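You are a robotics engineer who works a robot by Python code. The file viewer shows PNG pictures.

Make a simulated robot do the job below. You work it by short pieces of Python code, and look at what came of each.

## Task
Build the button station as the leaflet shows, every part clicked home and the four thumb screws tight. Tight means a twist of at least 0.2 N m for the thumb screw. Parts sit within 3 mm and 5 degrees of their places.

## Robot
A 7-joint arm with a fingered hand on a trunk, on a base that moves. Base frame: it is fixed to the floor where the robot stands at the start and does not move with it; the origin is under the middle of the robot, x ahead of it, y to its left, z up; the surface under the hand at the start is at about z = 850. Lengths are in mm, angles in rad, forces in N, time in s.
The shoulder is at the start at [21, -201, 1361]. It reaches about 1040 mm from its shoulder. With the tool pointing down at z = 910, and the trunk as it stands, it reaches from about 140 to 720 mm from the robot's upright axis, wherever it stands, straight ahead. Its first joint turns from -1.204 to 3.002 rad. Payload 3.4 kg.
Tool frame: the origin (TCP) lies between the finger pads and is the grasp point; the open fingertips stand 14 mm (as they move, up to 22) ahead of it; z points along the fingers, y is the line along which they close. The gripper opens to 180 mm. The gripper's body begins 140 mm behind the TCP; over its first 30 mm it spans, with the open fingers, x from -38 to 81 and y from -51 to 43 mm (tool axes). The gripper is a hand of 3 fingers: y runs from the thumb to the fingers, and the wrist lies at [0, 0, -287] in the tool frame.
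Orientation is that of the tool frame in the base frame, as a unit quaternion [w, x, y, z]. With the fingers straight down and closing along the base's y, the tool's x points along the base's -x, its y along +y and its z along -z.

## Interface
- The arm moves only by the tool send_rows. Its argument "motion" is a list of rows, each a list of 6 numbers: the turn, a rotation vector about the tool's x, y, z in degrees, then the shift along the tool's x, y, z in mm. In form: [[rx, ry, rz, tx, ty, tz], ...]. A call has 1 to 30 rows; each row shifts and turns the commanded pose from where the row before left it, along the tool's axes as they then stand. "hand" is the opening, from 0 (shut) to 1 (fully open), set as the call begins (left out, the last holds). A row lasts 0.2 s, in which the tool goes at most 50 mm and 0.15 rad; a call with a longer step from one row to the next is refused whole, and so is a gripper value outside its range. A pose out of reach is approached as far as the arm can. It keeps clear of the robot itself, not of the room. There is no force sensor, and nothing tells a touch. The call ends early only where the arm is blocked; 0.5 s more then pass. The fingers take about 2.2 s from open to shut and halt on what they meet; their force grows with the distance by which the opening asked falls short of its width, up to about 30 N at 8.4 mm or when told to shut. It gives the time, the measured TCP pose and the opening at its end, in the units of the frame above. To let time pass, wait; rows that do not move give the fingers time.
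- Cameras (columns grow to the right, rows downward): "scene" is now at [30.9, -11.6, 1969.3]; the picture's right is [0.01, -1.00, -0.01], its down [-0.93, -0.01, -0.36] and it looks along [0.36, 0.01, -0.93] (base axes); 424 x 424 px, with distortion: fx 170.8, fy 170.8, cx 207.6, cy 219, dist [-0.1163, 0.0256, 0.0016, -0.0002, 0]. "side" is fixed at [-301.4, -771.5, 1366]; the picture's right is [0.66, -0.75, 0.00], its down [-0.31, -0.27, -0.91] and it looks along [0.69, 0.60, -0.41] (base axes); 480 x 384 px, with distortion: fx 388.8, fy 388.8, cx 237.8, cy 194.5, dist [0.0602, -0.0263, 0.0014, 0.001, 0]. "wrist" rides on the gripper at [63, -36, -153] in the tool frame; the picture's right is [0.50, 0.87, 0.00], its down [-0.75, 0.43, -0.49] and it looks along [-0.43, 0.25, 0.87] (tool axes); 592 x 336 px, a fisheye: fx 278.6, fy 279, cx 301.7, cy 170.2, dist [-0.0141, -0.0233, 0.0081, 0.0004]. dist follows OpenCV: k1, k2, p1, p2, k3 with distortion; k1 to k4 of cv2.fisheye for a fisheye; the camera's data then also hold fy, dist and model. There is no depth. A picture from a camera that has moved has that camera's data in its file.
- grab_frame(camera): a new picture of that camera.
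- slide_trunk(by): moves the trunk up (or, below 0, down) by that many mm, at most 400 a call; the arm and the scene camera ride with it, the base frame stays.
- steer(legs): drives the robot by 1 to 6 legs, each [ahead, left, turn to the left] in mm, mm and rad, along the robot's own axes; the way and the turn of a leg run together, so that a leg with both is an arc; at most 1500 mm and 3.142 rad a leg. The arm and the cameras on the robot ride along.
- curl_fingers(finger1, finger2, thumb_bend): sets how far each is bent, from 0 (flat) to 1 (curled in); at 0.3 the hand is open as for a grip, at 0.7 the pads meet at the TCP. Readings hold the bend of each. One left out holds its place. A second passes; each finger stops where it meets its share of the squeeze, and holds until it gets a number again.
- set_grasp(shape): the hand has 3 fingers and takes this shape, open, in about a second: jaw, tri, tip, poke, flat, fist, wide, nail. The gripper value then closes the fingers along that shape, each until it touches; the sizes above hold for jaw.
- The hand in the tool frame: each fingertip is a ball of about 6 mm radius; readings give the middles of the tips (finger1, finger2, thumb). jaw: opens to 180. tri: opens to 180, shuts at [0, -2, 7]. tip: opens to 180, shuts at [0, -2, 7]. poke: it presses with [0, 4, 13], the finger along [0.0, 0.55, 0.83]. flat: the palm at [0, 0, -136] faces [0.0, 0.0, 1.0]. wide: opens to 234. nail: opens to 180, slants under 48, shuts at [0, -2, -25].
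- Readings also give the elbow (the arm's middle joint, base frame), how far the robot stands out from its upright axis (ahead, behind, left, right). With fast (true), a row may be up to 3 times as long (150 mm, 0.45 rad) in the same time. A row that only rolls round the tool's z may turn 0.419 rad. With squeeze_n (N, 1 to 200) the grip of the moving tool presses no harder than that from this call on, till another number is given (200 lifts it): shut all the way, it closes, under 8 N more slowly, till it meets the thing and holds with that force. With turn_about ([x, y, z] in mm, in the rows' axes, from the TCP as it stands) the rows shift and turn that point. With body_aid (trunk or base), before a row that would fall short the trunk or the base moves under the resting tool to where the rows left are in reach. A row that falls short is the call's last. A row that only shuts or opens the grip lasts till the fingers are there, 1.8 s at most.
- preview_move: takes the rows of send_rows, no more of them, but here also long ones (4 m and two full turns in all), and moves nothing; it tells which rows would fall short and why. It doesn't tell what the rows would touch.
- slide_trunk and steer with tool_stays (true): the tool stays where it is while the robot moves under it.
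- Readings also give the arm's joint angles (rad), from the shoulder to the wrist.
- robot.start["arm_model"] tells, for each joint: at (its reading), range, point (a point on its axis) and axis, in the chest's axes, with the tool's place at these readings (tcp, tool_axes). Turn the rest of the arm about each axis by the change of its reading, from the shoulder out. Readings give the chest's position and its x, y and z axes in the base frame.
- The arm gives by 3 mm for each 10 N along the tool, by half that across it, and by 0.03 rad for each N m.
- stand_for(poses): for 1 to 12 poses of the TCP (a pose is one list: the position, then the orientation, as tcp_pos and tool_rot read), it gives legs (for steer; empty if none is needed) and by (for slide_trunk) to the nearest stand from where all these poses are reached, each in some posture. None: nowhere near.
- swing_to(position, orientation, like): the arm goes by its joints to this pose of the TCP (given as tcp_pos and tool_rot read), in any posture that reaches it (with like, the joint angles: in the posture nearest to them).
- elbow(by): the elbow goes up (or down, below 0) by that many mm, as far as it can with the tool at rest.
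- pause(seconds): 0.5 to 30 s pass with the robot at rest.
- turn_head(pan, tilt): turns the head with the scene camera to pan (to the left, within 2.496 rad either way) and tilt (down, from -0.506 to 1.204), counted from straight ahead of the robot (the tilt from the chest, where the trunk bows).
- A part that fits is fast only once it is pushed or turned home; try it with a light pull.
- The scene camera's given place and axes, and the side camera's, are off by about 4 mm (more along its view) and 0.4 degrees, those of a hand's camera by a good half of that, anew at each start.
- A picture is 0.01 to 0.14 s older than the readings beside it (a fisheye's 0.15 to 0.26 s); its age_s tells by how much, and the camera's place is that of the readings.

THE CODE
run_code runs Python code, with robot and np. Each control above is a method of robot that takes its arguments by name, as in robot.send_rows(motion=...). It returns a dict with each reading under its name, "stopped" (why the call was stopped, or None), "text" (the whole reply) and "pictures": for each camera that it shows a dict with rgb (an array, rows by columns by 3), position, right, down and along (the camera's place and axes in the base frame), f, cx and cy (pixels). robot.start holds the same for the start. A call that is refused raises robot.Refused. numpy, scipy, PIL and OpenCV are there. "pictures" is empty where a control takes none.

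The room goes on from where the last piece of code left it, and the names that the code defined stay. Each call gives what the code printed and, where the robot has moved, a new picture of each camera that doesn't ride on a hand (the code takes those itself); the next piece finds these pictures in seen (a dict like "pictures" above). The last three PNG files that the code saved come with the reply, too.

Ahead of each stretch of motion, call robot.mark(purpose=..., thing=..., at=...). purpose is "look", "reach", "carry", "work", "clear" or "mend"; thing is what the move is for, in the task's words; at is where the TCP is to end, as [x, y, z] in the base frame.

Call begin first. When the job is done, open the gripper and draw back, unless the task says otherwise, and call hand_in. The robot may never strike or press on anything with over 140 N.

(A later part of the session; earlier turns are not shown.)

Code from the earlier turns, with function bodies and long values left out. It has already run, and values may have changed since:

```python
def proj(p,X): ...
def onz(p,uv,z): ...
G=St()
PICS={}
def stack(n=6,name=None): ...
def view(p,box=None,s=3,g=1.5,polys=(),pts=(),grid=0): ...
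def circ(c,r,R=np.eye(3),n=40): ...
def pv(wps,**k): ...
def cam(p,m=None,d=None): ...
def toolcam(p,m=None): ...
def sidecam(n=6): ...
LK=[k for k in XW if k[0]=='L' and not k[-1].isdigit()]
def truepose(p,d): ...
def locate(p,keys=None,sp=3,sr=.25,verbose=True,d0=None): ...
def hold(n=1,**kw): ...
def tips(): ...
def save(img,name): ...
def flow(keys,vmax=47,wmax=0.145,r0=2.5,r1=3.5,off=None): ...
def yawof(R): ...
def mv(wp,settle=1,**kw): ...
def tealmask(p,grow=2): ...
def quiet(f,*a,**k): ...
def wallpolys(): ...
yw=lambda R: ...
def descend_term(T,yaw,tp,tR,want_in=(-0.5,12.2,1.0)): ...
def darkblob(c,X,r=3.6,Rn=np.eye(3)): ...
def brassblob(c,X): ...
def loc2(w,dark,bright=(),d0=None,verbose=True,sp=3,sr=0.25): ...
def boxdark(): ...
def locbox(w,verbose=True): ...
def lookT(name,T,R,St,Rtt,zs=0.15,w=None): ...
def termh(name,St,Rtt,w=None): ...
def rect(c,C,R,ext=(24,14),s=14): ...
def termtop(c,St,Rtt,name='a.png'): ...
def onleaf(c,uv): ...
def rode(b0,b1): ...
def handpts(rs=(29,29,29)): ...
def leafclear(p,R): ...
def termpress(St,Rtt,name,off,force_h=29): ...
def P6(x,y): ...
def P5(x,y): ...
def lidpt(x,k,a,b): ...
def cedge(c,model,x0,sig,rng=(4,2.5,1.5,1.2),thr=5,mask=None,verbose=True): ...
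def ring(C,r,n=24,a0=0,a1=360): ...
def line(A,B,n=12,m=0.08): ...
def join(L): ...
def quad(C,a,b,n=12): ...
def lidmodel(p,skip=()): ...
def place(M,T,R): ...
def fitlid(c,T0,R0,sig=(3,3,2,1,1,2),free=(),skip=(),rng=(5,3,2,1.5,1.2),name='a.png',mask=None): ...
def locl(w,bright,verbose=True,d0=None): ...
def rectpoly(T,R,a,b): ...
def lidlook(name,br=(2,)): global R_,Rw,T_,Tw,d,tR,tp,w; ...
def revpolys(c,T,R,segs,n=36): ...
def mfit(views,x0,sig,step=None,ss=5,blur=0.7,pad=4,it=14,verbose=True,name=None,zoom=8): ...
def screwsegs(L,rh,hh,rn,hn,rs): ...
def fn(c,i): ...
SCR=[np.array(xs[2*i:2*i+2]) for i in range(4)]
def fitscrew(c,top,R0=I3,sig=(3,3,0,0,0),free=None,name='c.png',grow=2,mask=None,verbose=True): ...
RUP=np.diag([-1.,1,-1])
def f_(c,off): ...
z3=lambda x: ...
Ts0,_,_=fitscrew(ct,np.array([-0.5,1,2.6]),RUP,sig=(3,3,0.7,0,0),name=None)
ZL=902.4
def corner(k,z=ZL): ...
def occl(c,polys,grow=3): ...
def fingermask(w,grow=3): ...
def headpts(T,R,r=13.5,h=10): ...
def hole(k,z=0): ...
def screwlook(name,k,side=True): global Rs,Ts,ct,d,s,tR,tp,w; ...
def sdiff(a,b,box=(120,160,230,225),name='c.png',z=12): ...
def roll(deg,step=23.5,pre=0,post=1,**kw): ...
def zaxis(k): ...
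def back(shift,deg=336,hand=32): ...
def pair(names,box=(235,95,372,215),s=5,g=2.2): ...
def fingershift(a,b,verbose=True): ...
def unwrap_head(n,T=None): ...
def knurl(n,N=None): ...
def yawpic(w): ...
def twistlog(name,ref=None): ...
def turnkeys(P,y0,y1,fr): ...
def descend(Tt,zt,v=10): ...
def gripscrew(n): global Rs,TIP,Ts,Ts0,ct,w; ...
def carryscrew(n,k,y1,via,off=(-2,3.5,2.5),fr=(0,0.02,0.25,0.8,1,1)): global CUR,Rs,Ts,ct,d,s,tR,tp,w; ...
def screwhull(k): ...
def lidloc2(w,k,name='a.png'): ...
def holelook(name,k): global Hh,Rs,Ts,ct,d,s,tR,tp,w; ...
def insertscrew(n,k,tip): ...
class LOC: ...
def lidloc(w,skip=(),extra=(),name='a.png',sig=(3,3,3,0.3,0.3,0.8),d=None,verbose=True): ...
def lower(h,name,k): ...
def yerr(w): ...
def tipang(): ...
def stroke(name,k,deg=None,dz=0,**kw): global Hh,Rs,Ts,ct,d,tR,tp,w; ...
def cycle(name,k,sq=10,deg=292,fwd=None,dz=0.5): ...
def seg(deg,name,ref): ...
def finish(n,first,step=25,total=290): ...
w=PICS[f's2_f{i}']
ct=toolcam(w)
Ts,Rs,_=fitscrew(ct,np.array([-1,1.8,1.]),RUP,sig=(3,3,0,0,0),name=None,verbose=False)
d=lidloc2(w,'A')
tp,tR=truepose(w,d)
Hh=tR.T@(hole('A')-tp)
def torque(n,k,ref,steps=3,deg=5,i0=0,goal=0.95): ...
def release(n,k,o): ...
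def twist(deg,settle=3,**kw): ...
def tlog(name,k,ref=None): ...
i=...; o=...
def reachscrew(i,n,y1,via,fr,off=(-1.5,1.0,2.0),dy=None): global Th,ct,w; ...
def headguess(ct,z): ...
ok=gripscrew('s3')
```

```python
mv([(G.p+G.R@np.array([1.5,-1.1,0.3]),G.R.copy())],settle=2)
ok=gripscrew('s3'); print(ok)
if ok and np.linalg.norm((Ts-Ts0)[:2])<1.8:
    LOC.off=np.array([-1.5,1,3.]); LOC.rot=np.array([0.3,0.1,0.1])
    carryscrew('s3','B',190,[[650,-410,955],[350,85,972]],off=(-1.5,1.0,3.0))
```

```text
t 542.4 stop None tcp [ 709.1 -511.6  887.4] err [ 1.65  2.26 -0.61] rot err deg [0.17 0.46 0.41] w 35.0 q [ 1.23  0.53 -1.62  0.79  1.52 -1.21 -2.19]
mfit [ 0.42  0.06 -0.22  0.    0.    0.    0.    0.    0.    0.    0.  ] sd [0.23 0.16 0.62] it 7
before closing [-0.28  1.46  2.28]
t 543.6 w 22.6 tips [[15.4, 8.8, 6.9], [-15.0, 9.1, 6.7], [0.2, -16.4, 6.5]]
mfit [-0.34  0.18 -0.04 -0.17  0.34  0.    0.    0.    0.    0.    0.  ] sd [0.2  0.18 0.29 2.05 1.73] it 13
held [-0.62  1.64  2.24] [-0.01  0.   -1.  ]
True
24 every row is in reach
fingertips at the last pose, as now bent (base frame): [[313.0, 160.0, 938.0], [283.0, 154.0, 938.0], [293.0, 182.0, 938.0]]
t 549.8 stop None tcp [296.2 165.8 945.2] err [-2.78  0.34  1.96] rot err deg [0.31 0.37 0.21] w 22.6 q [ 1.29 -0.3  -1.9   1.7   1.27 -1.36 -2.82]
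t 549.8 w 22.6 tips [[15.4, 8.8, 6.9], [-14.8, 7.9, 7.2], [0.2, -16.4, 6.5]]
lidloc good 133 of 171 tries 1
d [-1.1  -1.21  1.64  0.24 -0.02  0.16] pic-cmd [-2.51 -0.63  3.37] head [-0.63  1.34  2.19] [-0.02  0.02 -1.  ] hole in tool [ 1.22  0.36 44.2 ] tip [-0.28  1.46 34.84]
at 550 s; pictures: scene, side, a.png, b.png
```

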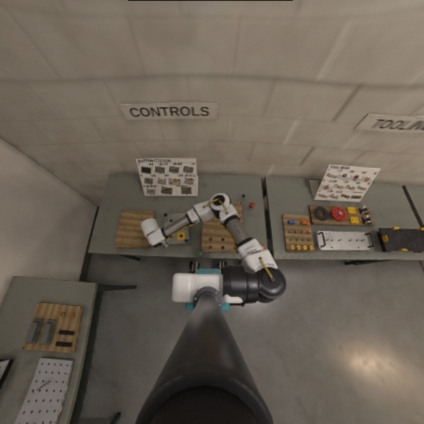

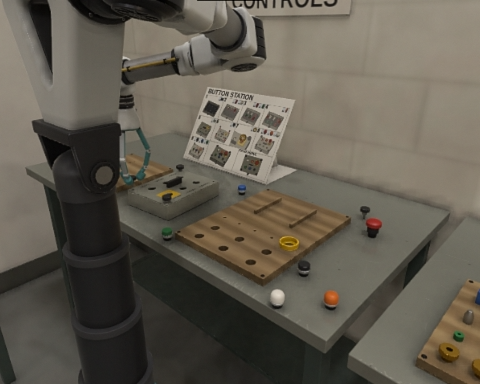

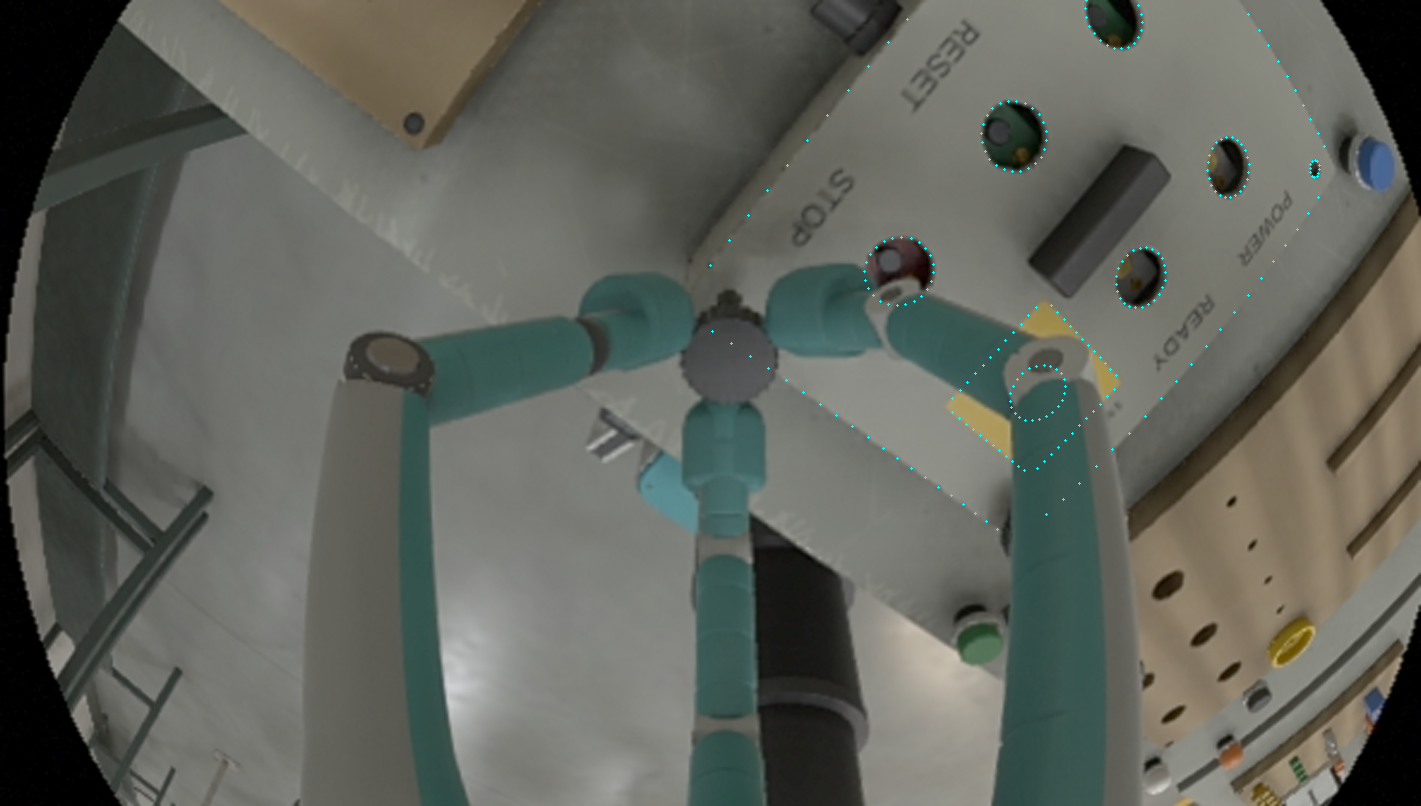

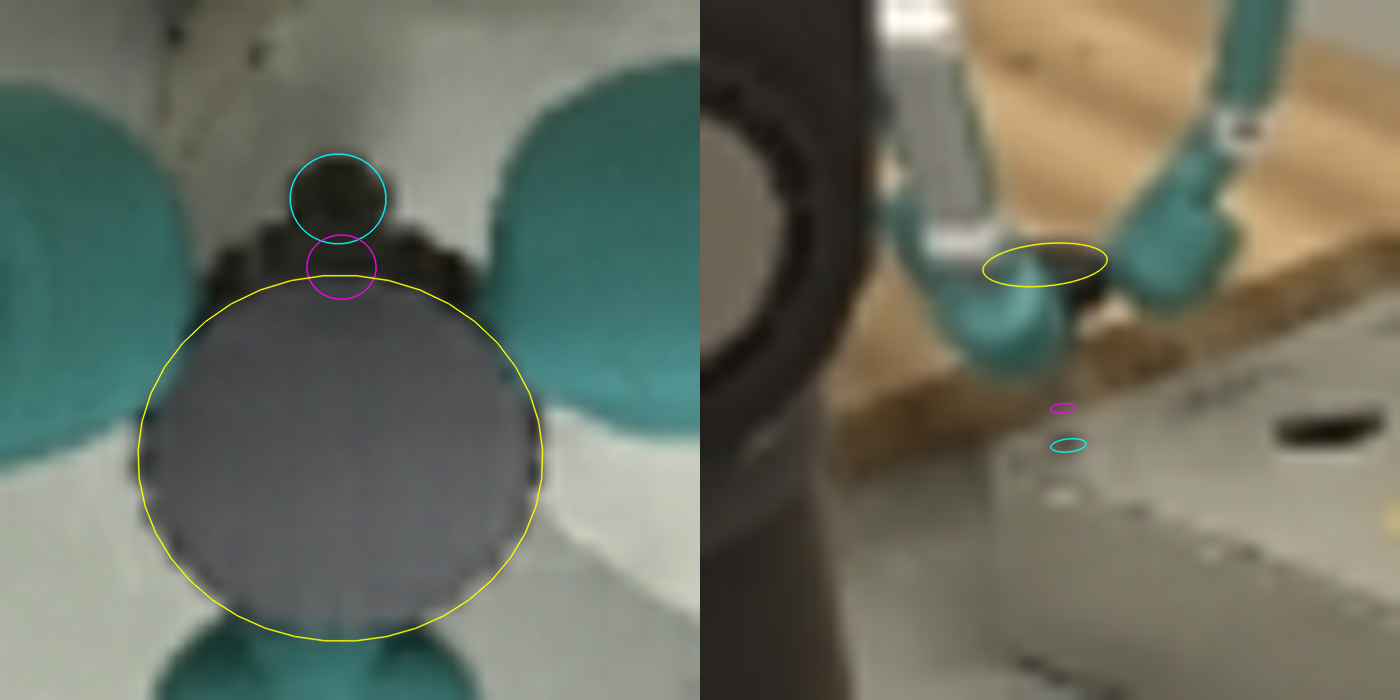

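```python
def insertscrew(n,k,tip):
    free=(tp-G.p)[2]; top=ZL+Hh[2]-Ts[2]; T_=Ts.copy()
    dl=G.R@np.array([Hh[0]-tip[0],Hh[1]-tip[1],0]); xy=G.p[:2]+dl[:2]; z0=G.p[2]; h1=top-931.0
    mv([(np.r_[xy,z0-h],G.R.copy()) for h in np.array([0.1,0.35,0.62,0.85,1])*h1],settle=2)
    holelook(n+'_c2',k); f=(tp-G.p)[2]-free; top=ZL+Hh[2]-Ts[2]; print('give',round(f,2),'head top',round(top,2))
    if top<933.2 and np.linalg.norm((Ts-T_)[:2])<1.0 and np.linalg.norm(Hh[:2]-Ts[:2])<1.8:
        lower(top-925.3+1.5,n+'_c3',k); print('give',round((tp-G.p)[2]-free,2)); return True
ok=insertscrew('s3','B',[-0.3,1.2]); print(ok)
```

```text
t 551.3 stop None tcp [298.7 166.3 931.8] err [-1.63 -0.25  1.98] rot err deg [ 0.08  0.35 -0.02] w 20.7 q [ 1.28 -0.31 -1.92  1.67  1.26 -1.35 -2.83]
lidloc good 135 of 167 tries 1
d [ 0.87 -0.97  0.52  0.01 -0.01  0.12] pic-cmd [-2.55 -0.95  3.42] head [-0.25  0.77  2.21] [-0.02  0.01 -1.  ] hole in tool [-0.21  0.53 30.84] tip [-0.28  1.46 34.84]
give 0.05 head top 931.03
t 552.8 stop None tcp [297.2 166.7 925.9] err [-3.13  0.15  3.3 ] rot err deg [-0.03  0.34  0.1 ] w 20.7 q [ 1.27 -0.31 -1.93  1.66  1.26 -1.34 -2.83]
t 552.8 w 20.7 tips [[12.1, 6.8, 5.6], [-11.7, 6.4, 5.9], [-1.0, -14.4, 6.5]]
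lidloc good 131 of 162 tries 1
d [-0.73 -1.16  1.29  0.01  0.01  0.18] pic-cmd [-3.06 -1.45  5.46] head [-0.55  0.74  2.21] [-0.04  0.01 -1.  ] hole in tool [ 0.35  0.17 25.66] tip [-0.28  1.46 34.84]
top 925.84 by axis [928.11  -0.05   0.03]
give 2.09
True
at 553 s; pictures: scene, side, a.png, b.png
```

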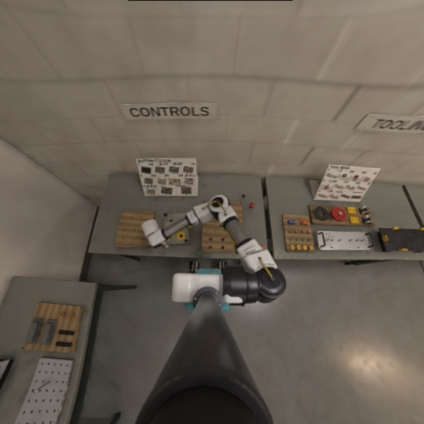

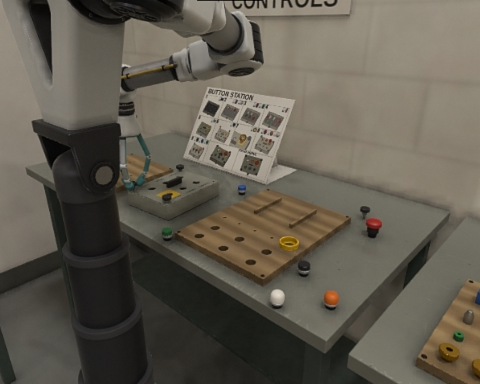

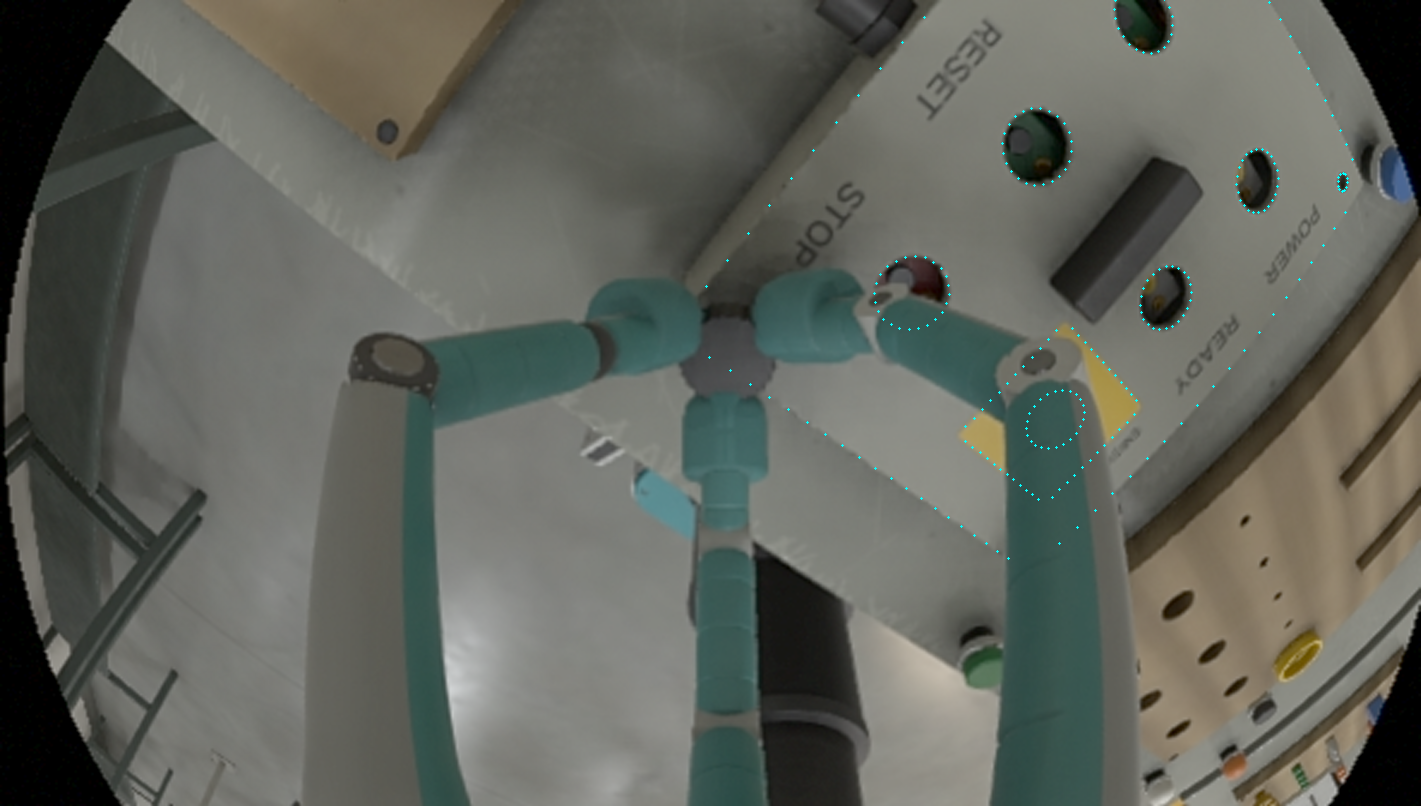

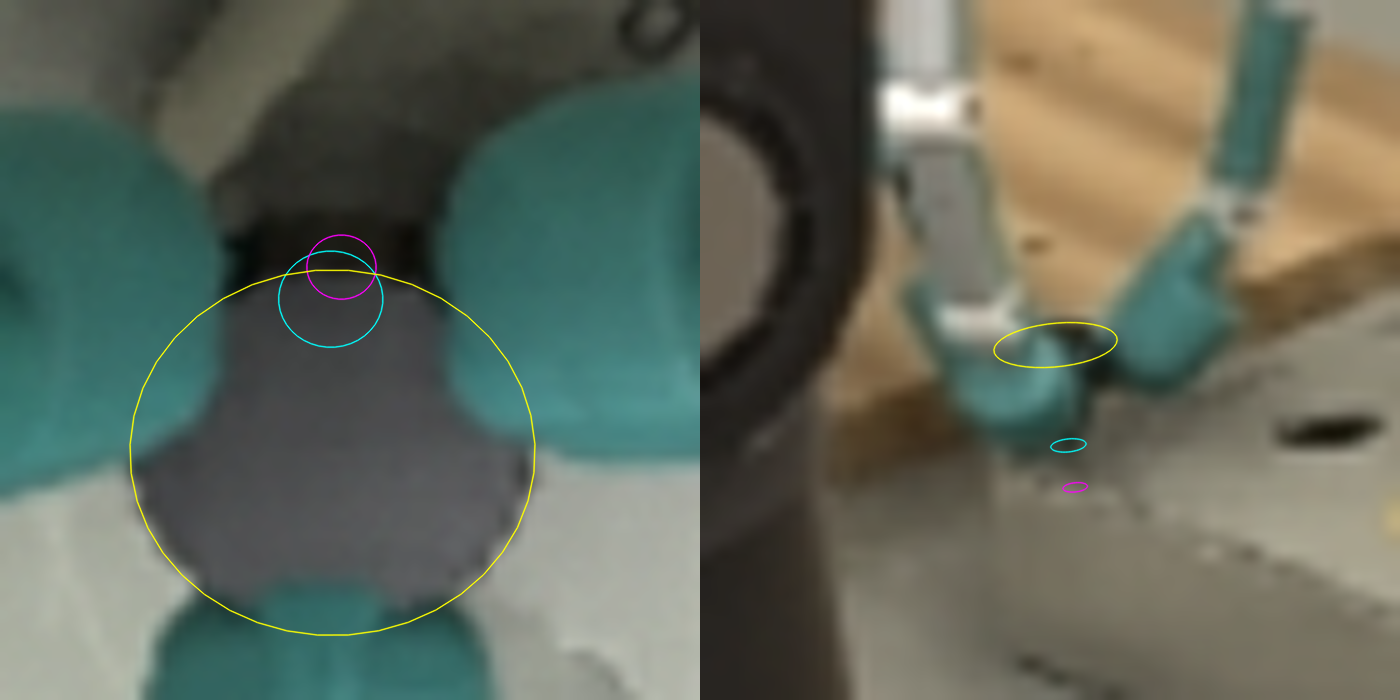

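```python
robot.mark(purpose='work',thing='thumb screw',at=[round(float(a)) for a in corner('B',924)])
o=stroke('s3_t1','B',deg=335,squeeze_n=9); TOT=o[2]; tips(); print(G.r['elbow'])
```

```text
lidloc good 172 of 198 tries 1
s3_t1 turned 335 q7 2.698 yaw err 0.17 tips [ 1.  4. -4.] knurl [-1.5 -4.2] finger drag [ 0.  -0.2  0.3] hole [ 0.5  0.4 24.6] top,ztool,cross [927.49  -0.5    0.32] pic-cmd [-3.3 -1.7  4.4]
t 556.5 w 19.1 tips [[12.4, 7.5, 6.6], [-11.9, 5.8, 5.9], [-1.0, -14.4, 6.5]]
[270.6, -194.1, 1149.0]
at 557 s; pictures: scene, side, a.png, b.png
```

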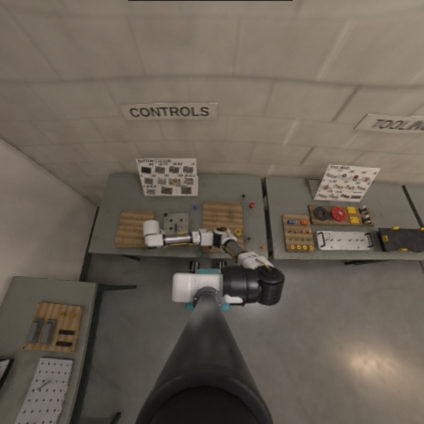

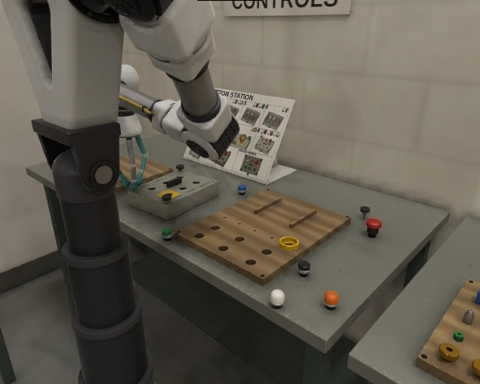

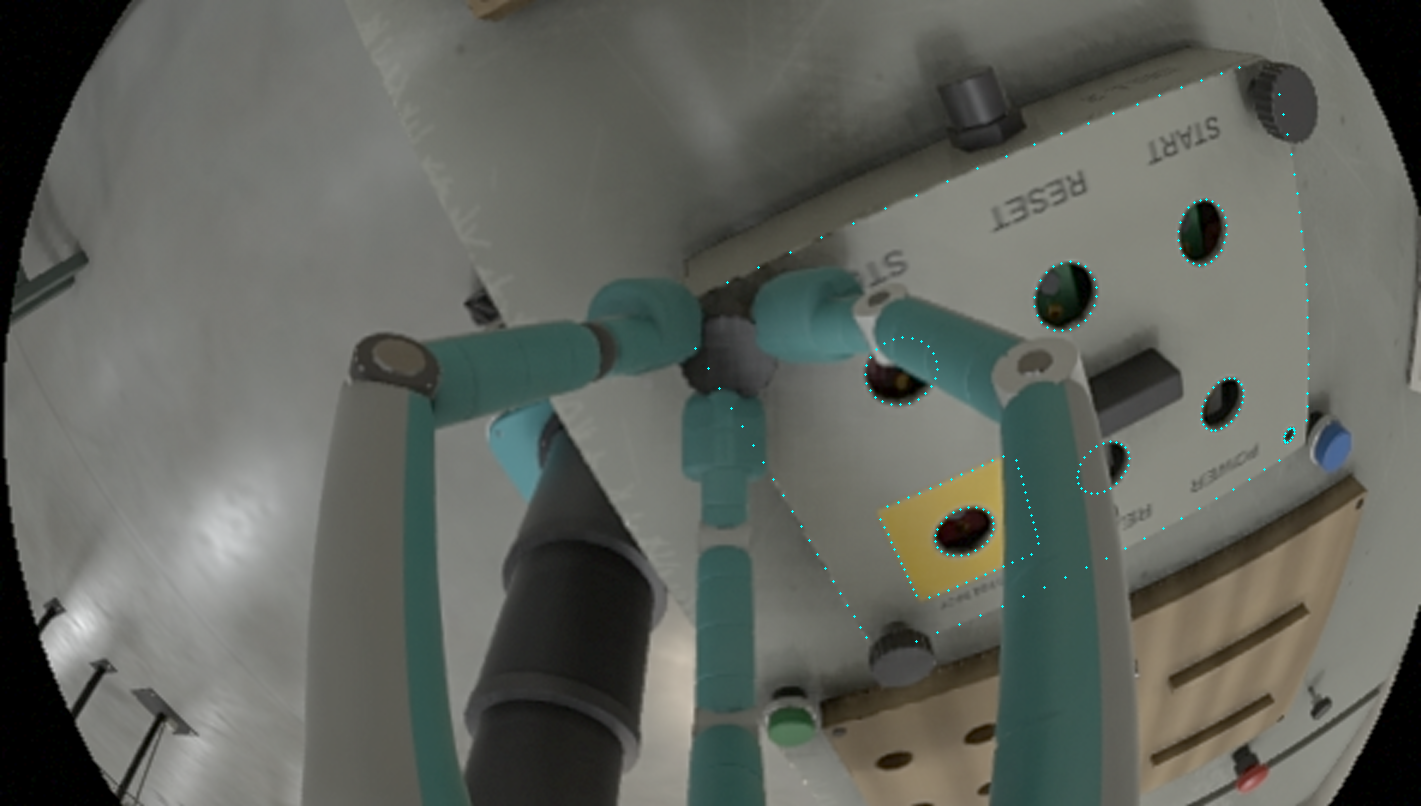

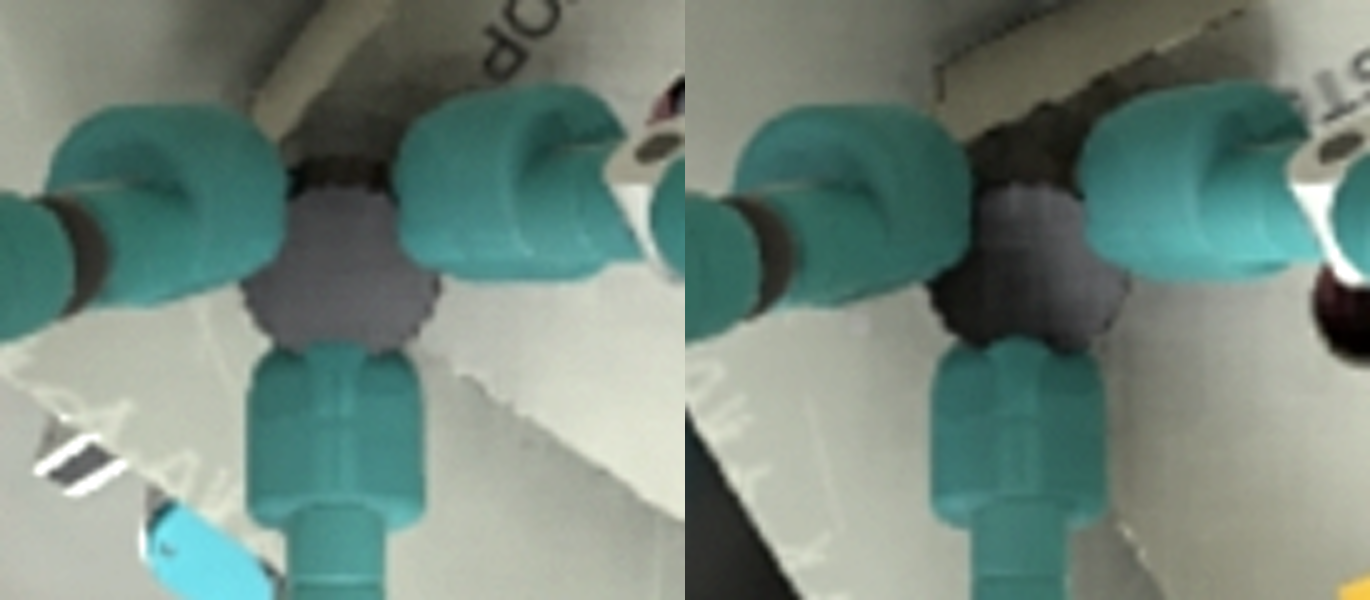

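```python
def freehead(name,k):
    global Hh,d,tp,tR
    w=stack(4,name); LOC.rot[2]=-1.5; d=quiet(lidloc2,w,k,None); tp,tR=truepose(w,d); Hh=tR.T@(hole(k)-tp); c=cam(w,None,d)
    T,R,D=fitscrew(c,hole(k,22.),sig=(0.3,0.3,4,0,0),name=None,verbose=False); zt=(tR.T@(T-tp))[2]
    print(name,'free head above lid',(T-hole(k)).round(2),'in tool z',round(zt,1),'hole',Hh.round(1)); return zt
def cycle(name,k,sq=10,deg=325,fwd=None,dz=0.5):
    sh=np.r_[np.clip(0.6*(Hh[:2]-[-0.6,1.7]),-1.2,1.2),dz]
    back(sh,deg); freehead(name+'_o',k); hold(1,hand=12/180,squeeze_n=sq)
    o=stroke(name,k,deg if fwd is None else fwd); return o
o=cycle('s3_t2','B',deg=335,dz=0); TOT+=o[2]
if np.abs(o[1]).max()<1.3:
    o=cycle('s3_t3','B',deg=335); TOT+=o[2]
print(TOT)
```

```text
t 561.5 stop None tcp [297.7 167.9 925.5] err [-2.7   0.32  2.9 ] rot err deg [-0.12  0.1   0.44] w 32.1 q [ 1.36 -0.35 -2.    1.66  1.33 -1.24 -2.81]
s3_t2_o free head above lid [-0.09 -0.11 23.72] in tool z -0.6 hole [-1.   1.3 23.1]
lidloc good 173 of 197 tries 1
s3_t2 turned 335 q7 2.691 yaw err 0.3 tips [ 3. -0.  1.] knurl [-2.4 -4.8] finger drag [0.  0.2 0.7] hole [-1.1  1.3 22.9] top,ztool,cross [926.1   -0.8    0.16] pic-cmd [-2.8 -0.9  2.7]
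t 572.8 stop None tcp [296.7 167.9 924.5] err [-3.35  0.3   2.4 ] rot err deg [-0.13  0.22  0.33] w 31.4 q [ 1.35 -0.35 -2.    1.66  1.33 -1.25 -2.81]
s3_t3_o free head above lid [-0.06 -0.13 23.16] in tool z 1.0 hole [ 0.8  1.6 24.2]
lidloc good 176 of 196 tries 1
s3_t3 turned 335 q7 2.683 yaw err 0.36 tips [2. 1. 1.] knurl [-3.  -2.9] finger drag [-0.1  0.4  0. ] hole [-0.   1.6 22. ] top,ztool,cross [925.41  -0.99   0.17] pic-cmd [-3.4 -1.2  2.3]
1005
at 578 s; pictures: scene, side, a.png, b.png
```

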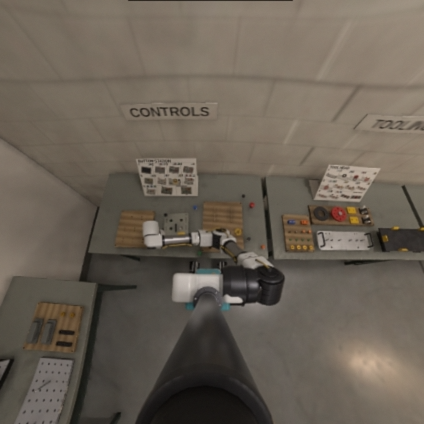

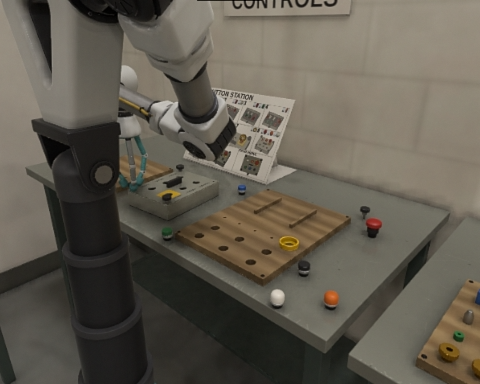

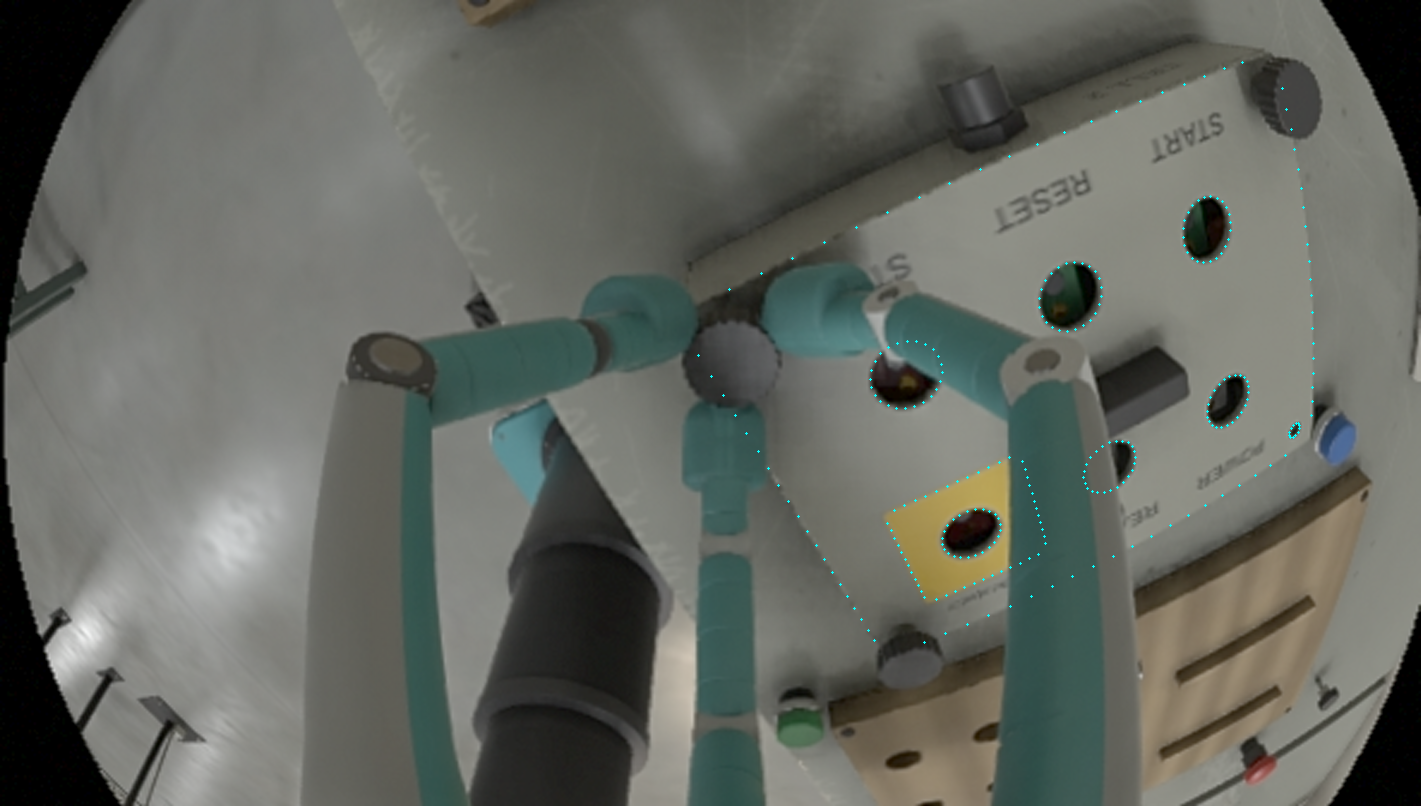

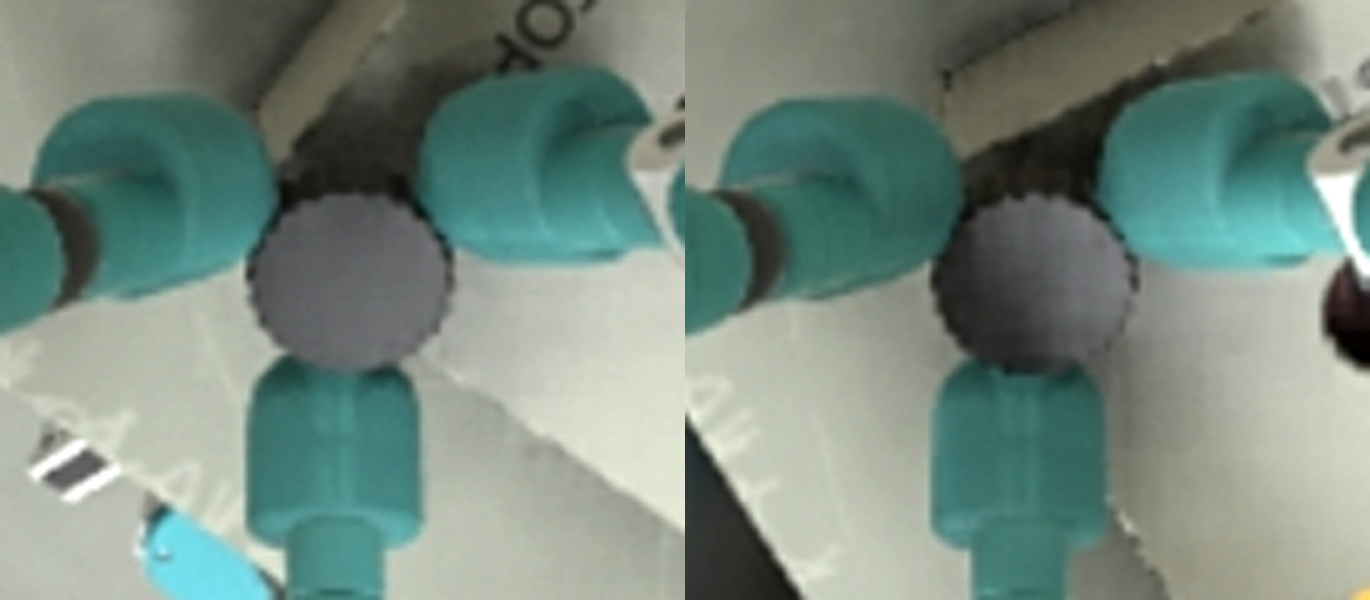

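```python
o=cycle('s3_t4','B',deg=335,dz=0.2); TOT+=o[2]; print(TOT)
if np.abs(o[1]).max()<1.3:
    back(np.r_[np.clip(0.6*(Hh[:2]-[-0.6,1.7]),-1.2,1.2),0.5],335); freehead('s3_t5_o','B'); hold(1,hand=8/180,squeeze_n=30); tips()
    done,i=finish('s3',140,step=25,total=300); TOT+=done; print(TOT)
```

```text
t 582.7 stop None tcp [296.5 167.8 924.8] err [-3.79 -0.06  2.9 ] rot err deg [-0.25  0.21  0.44] w 32.4 q [ 1.35 -0.35 -2.    1.66  1.32 -1.25 -2.81]
s3_t4_o free head above lid [-0.02 -0.17 22.29] in tool z 0.7 hole [-0.   1.6 23. ]
lidloc good 172 of 195 tries 1
s3_t4 turned 335 q7 2.681 yaw err 0.2 tips [ 1. -2. -2.] knurl [-2.2 -3.6] finger drag [-0.   0.3 -0. ] hole [-0.3  2.1 22.2] top,ztool,cross [924.65  -0.01   0.14] pic-cmd [-3.6 -1.   2.8]
1340
t 592.8 stop None tcp [297.9 168.2 923. ] err [-2.67  0.47  1.6 ] rot err deg [-0.03  0.34  0.33] w 31.5 q [ 1.35 -0.35 -2.    1.65  1.33 -1.24 -2.81]
s3_t5_o free head above lid [-0.13 -0.19 21.59] in tool z 0.4 hole [-0.6  1.7 22. ]
t 594.4 w 24.5 tips [[13.7, 6.8, 7.1], [-15.1, 7.8, 7.7], [-0.3, -14.3, 5.5]]
start yaw err 0.27 knurl -5.7
s3_f1 +140 t 596.6 q7 -0.463 yaw err 0.14 tips [-6.  1. -1.] drag [ 0.2 -0.5  0. ] rad [ 0.7  0.3 -1.3] knurl -0.9 -4.6 err [-2.6 -1.3  0.8]
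s3_f2 +25 t 597.8 q7 -0.059 yaw err 0.1 tips [-6. -1. -1.] drag [ 0.1 -0.5  0.3] rad [-0.8 -1.6 -3. ] knurl -1.6 -3.5 err [-3.  -1.8  0.8]
s3_f3 +25 t 599.1 q7 0.339 yaw err 0.03 tips [-15.  -5.  -1.] drag [ 0.  -2.4 -2.4] rad [-0.9 -1.3 -3.5] knurl 6.8 1.8 err [-1.4 -2.7  0.6]
loaded after 190
1530
at 599 s; pictures: scene, side, a.png, b.png
```

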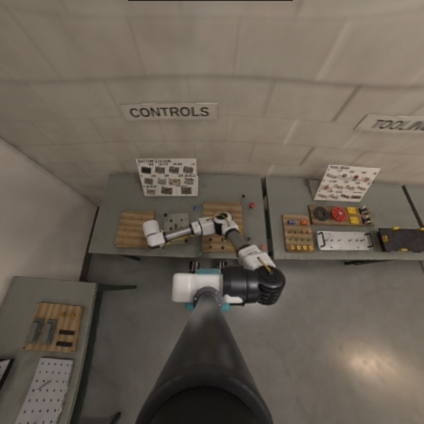

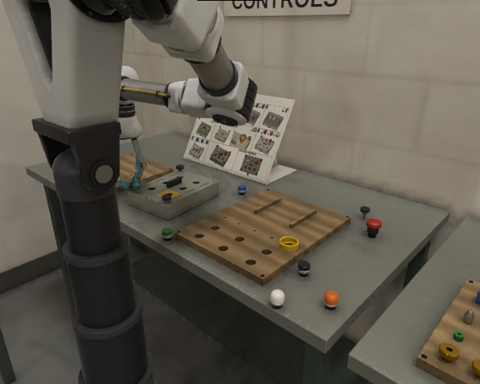

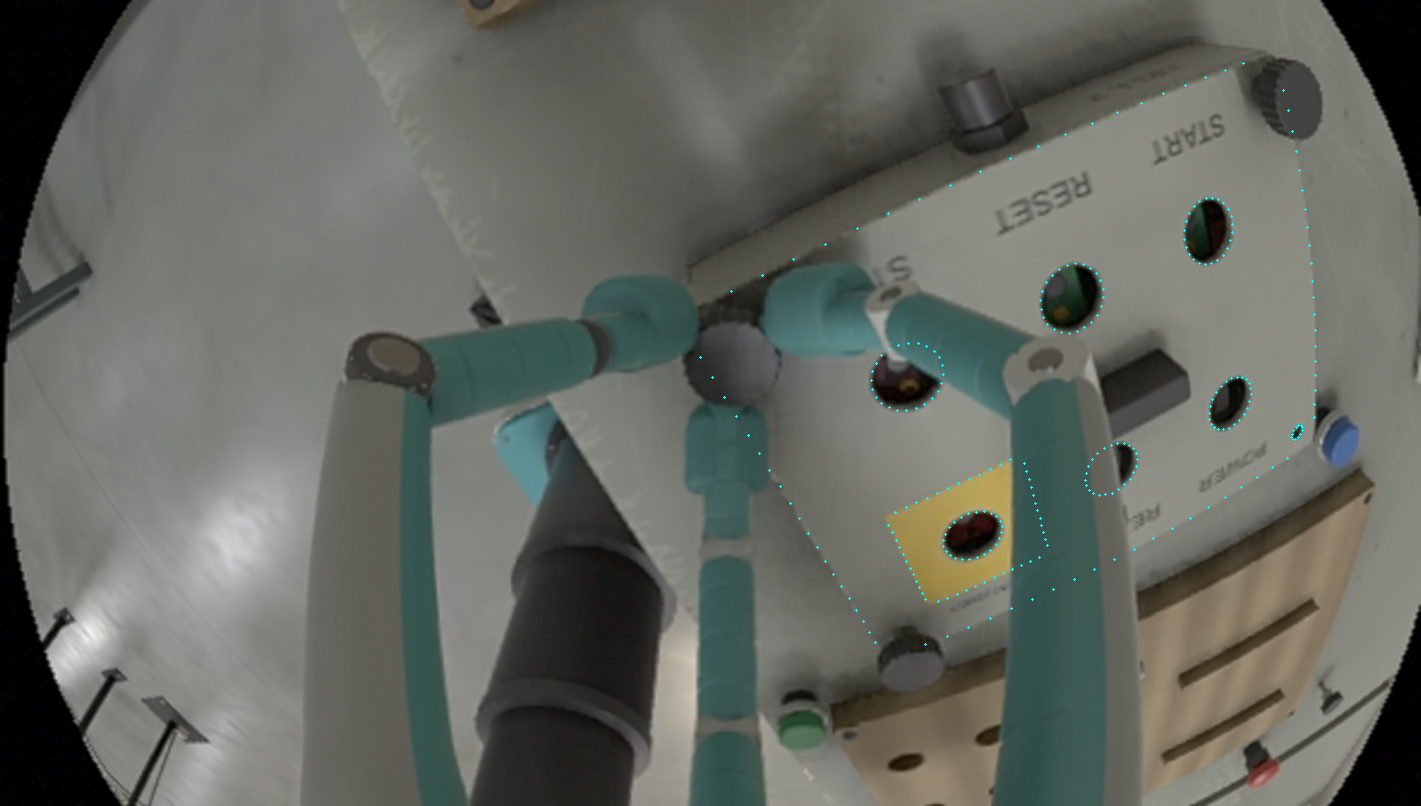

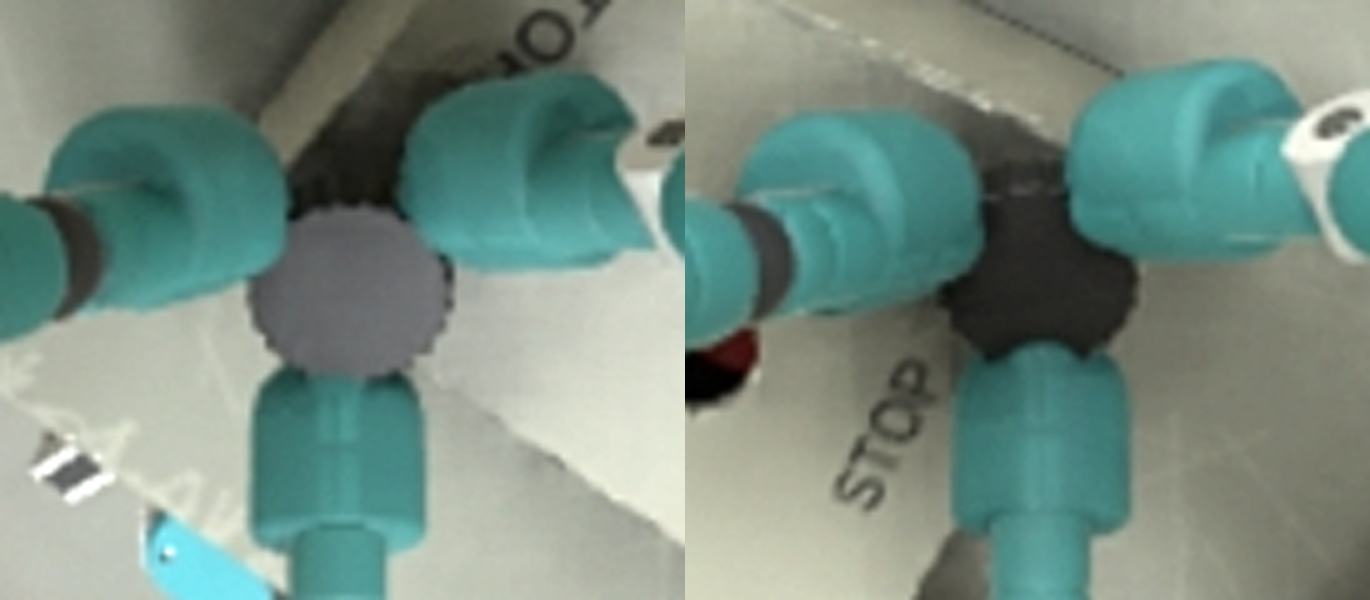

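```python
def tighten(n,k,ref,steps=(12,10,8,8,8,8),goal=0.95):
    for i,a in enumerate(steps):
        twist(a,settle=4); LOC.rot[2]=0.3; o=tlog(f'{n}{i+1}',k,ref)
        if (o[0]-0.15+o[1])/2>goal or np.abs(o[2]).max()>5.5 or G.r['joint angles'][6]>2.85: break
    save(pair([ref,f'{n}{i+1}']),'b.png'); return o
o=tighten('s3_k','B','s3_f0',goal=0.85)
```

```text
s3_k1 t 600.7 yaw err read 0.32 pic 0.49 drag [ 0.1 -1.8 -0.4] rad [-0.4 -1.7 -3.5] tips [-10.   0.  -0.] knurl -7.0 1.6 pos [-4.2 -4.1  2.8]
s3_k2 t 602.5 yaw err read 0.44 pic 1.04 drag [-0.1 -0.9  0.3] rad [-0.3 -1.8 -3.3] tips [-10.   1.  -0.] knurl -5.3 3.7 pos [-4.6 -4.7  2. ]
s3_k3 t 604.4 yaw err read 0.59 pic 0.72 drag [ 0.1 -0.9  0.5] rad [-0.1 -2.  -3.1] tips [-10.  -1.  -0.] knurl 1.2 -2.2 pos [-5.  -3.3  3.2]
s3_k4 t 606.2 yaw err read 0.92 pic 1.15 drag [ 0.1 -0.9  0.5] rad [-0.1 -3.1 -2.3] tips [-7. -0.  0.] knurl -2.4 6.9 pos [-5.4 -3.   2.3]
at 606 s; pictures: scene, side, b.png
```

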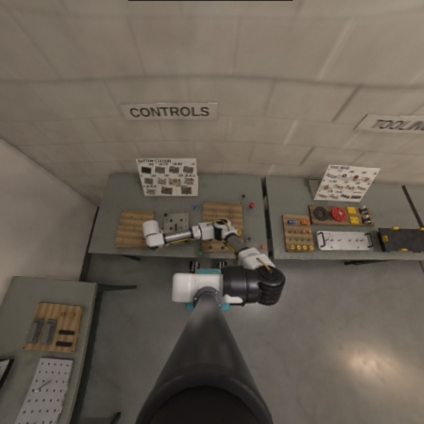

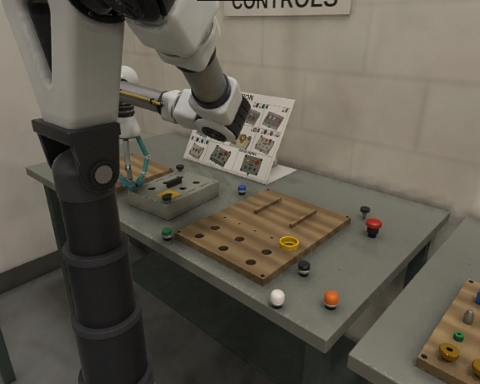

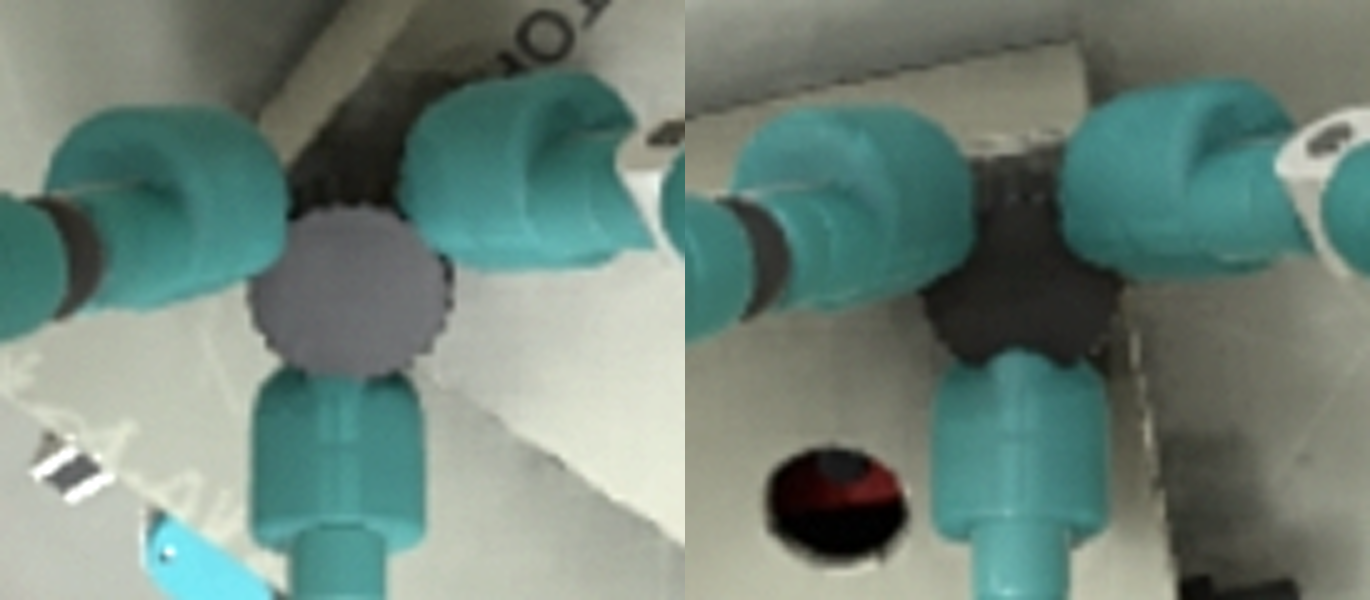

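```python
release('s3','B',o)
s=sidecam(12); PICS['side_s3_rel']=s; sdiff('side_s1_c4','side_s3_rel')
w=PICS['s3_rel']; dd=lidloc2(w,'B'); print(dd); dL=locate(w,keys=LK,d0=dd)
```

```text
free: read 0.57 pic 1.0 => torque by pic 0.08 by reading 0.2 knurl -2.4 -6.7 pos [-4.4 -2.6  5.7]
head top above lid [-0.13 -0.33 18.75]
[0.843, -0.262, -1.637, 1.618, 0.873, -1.721, 0.925] [303.9, -199.1, 1179.9]
lidloc good 127 of 164 tries 1
[-2.49 -1.91  1.54  0.16  0.    0.43]
loc d [-1.32  0.03  0.2   0.06  0.06 -0.06] sd [0.37 0.63 1.16 0.16 0.16 0.08] n 9 med 0.17 []
at 608 s; pictures: scene, side, c.png, a.png
```

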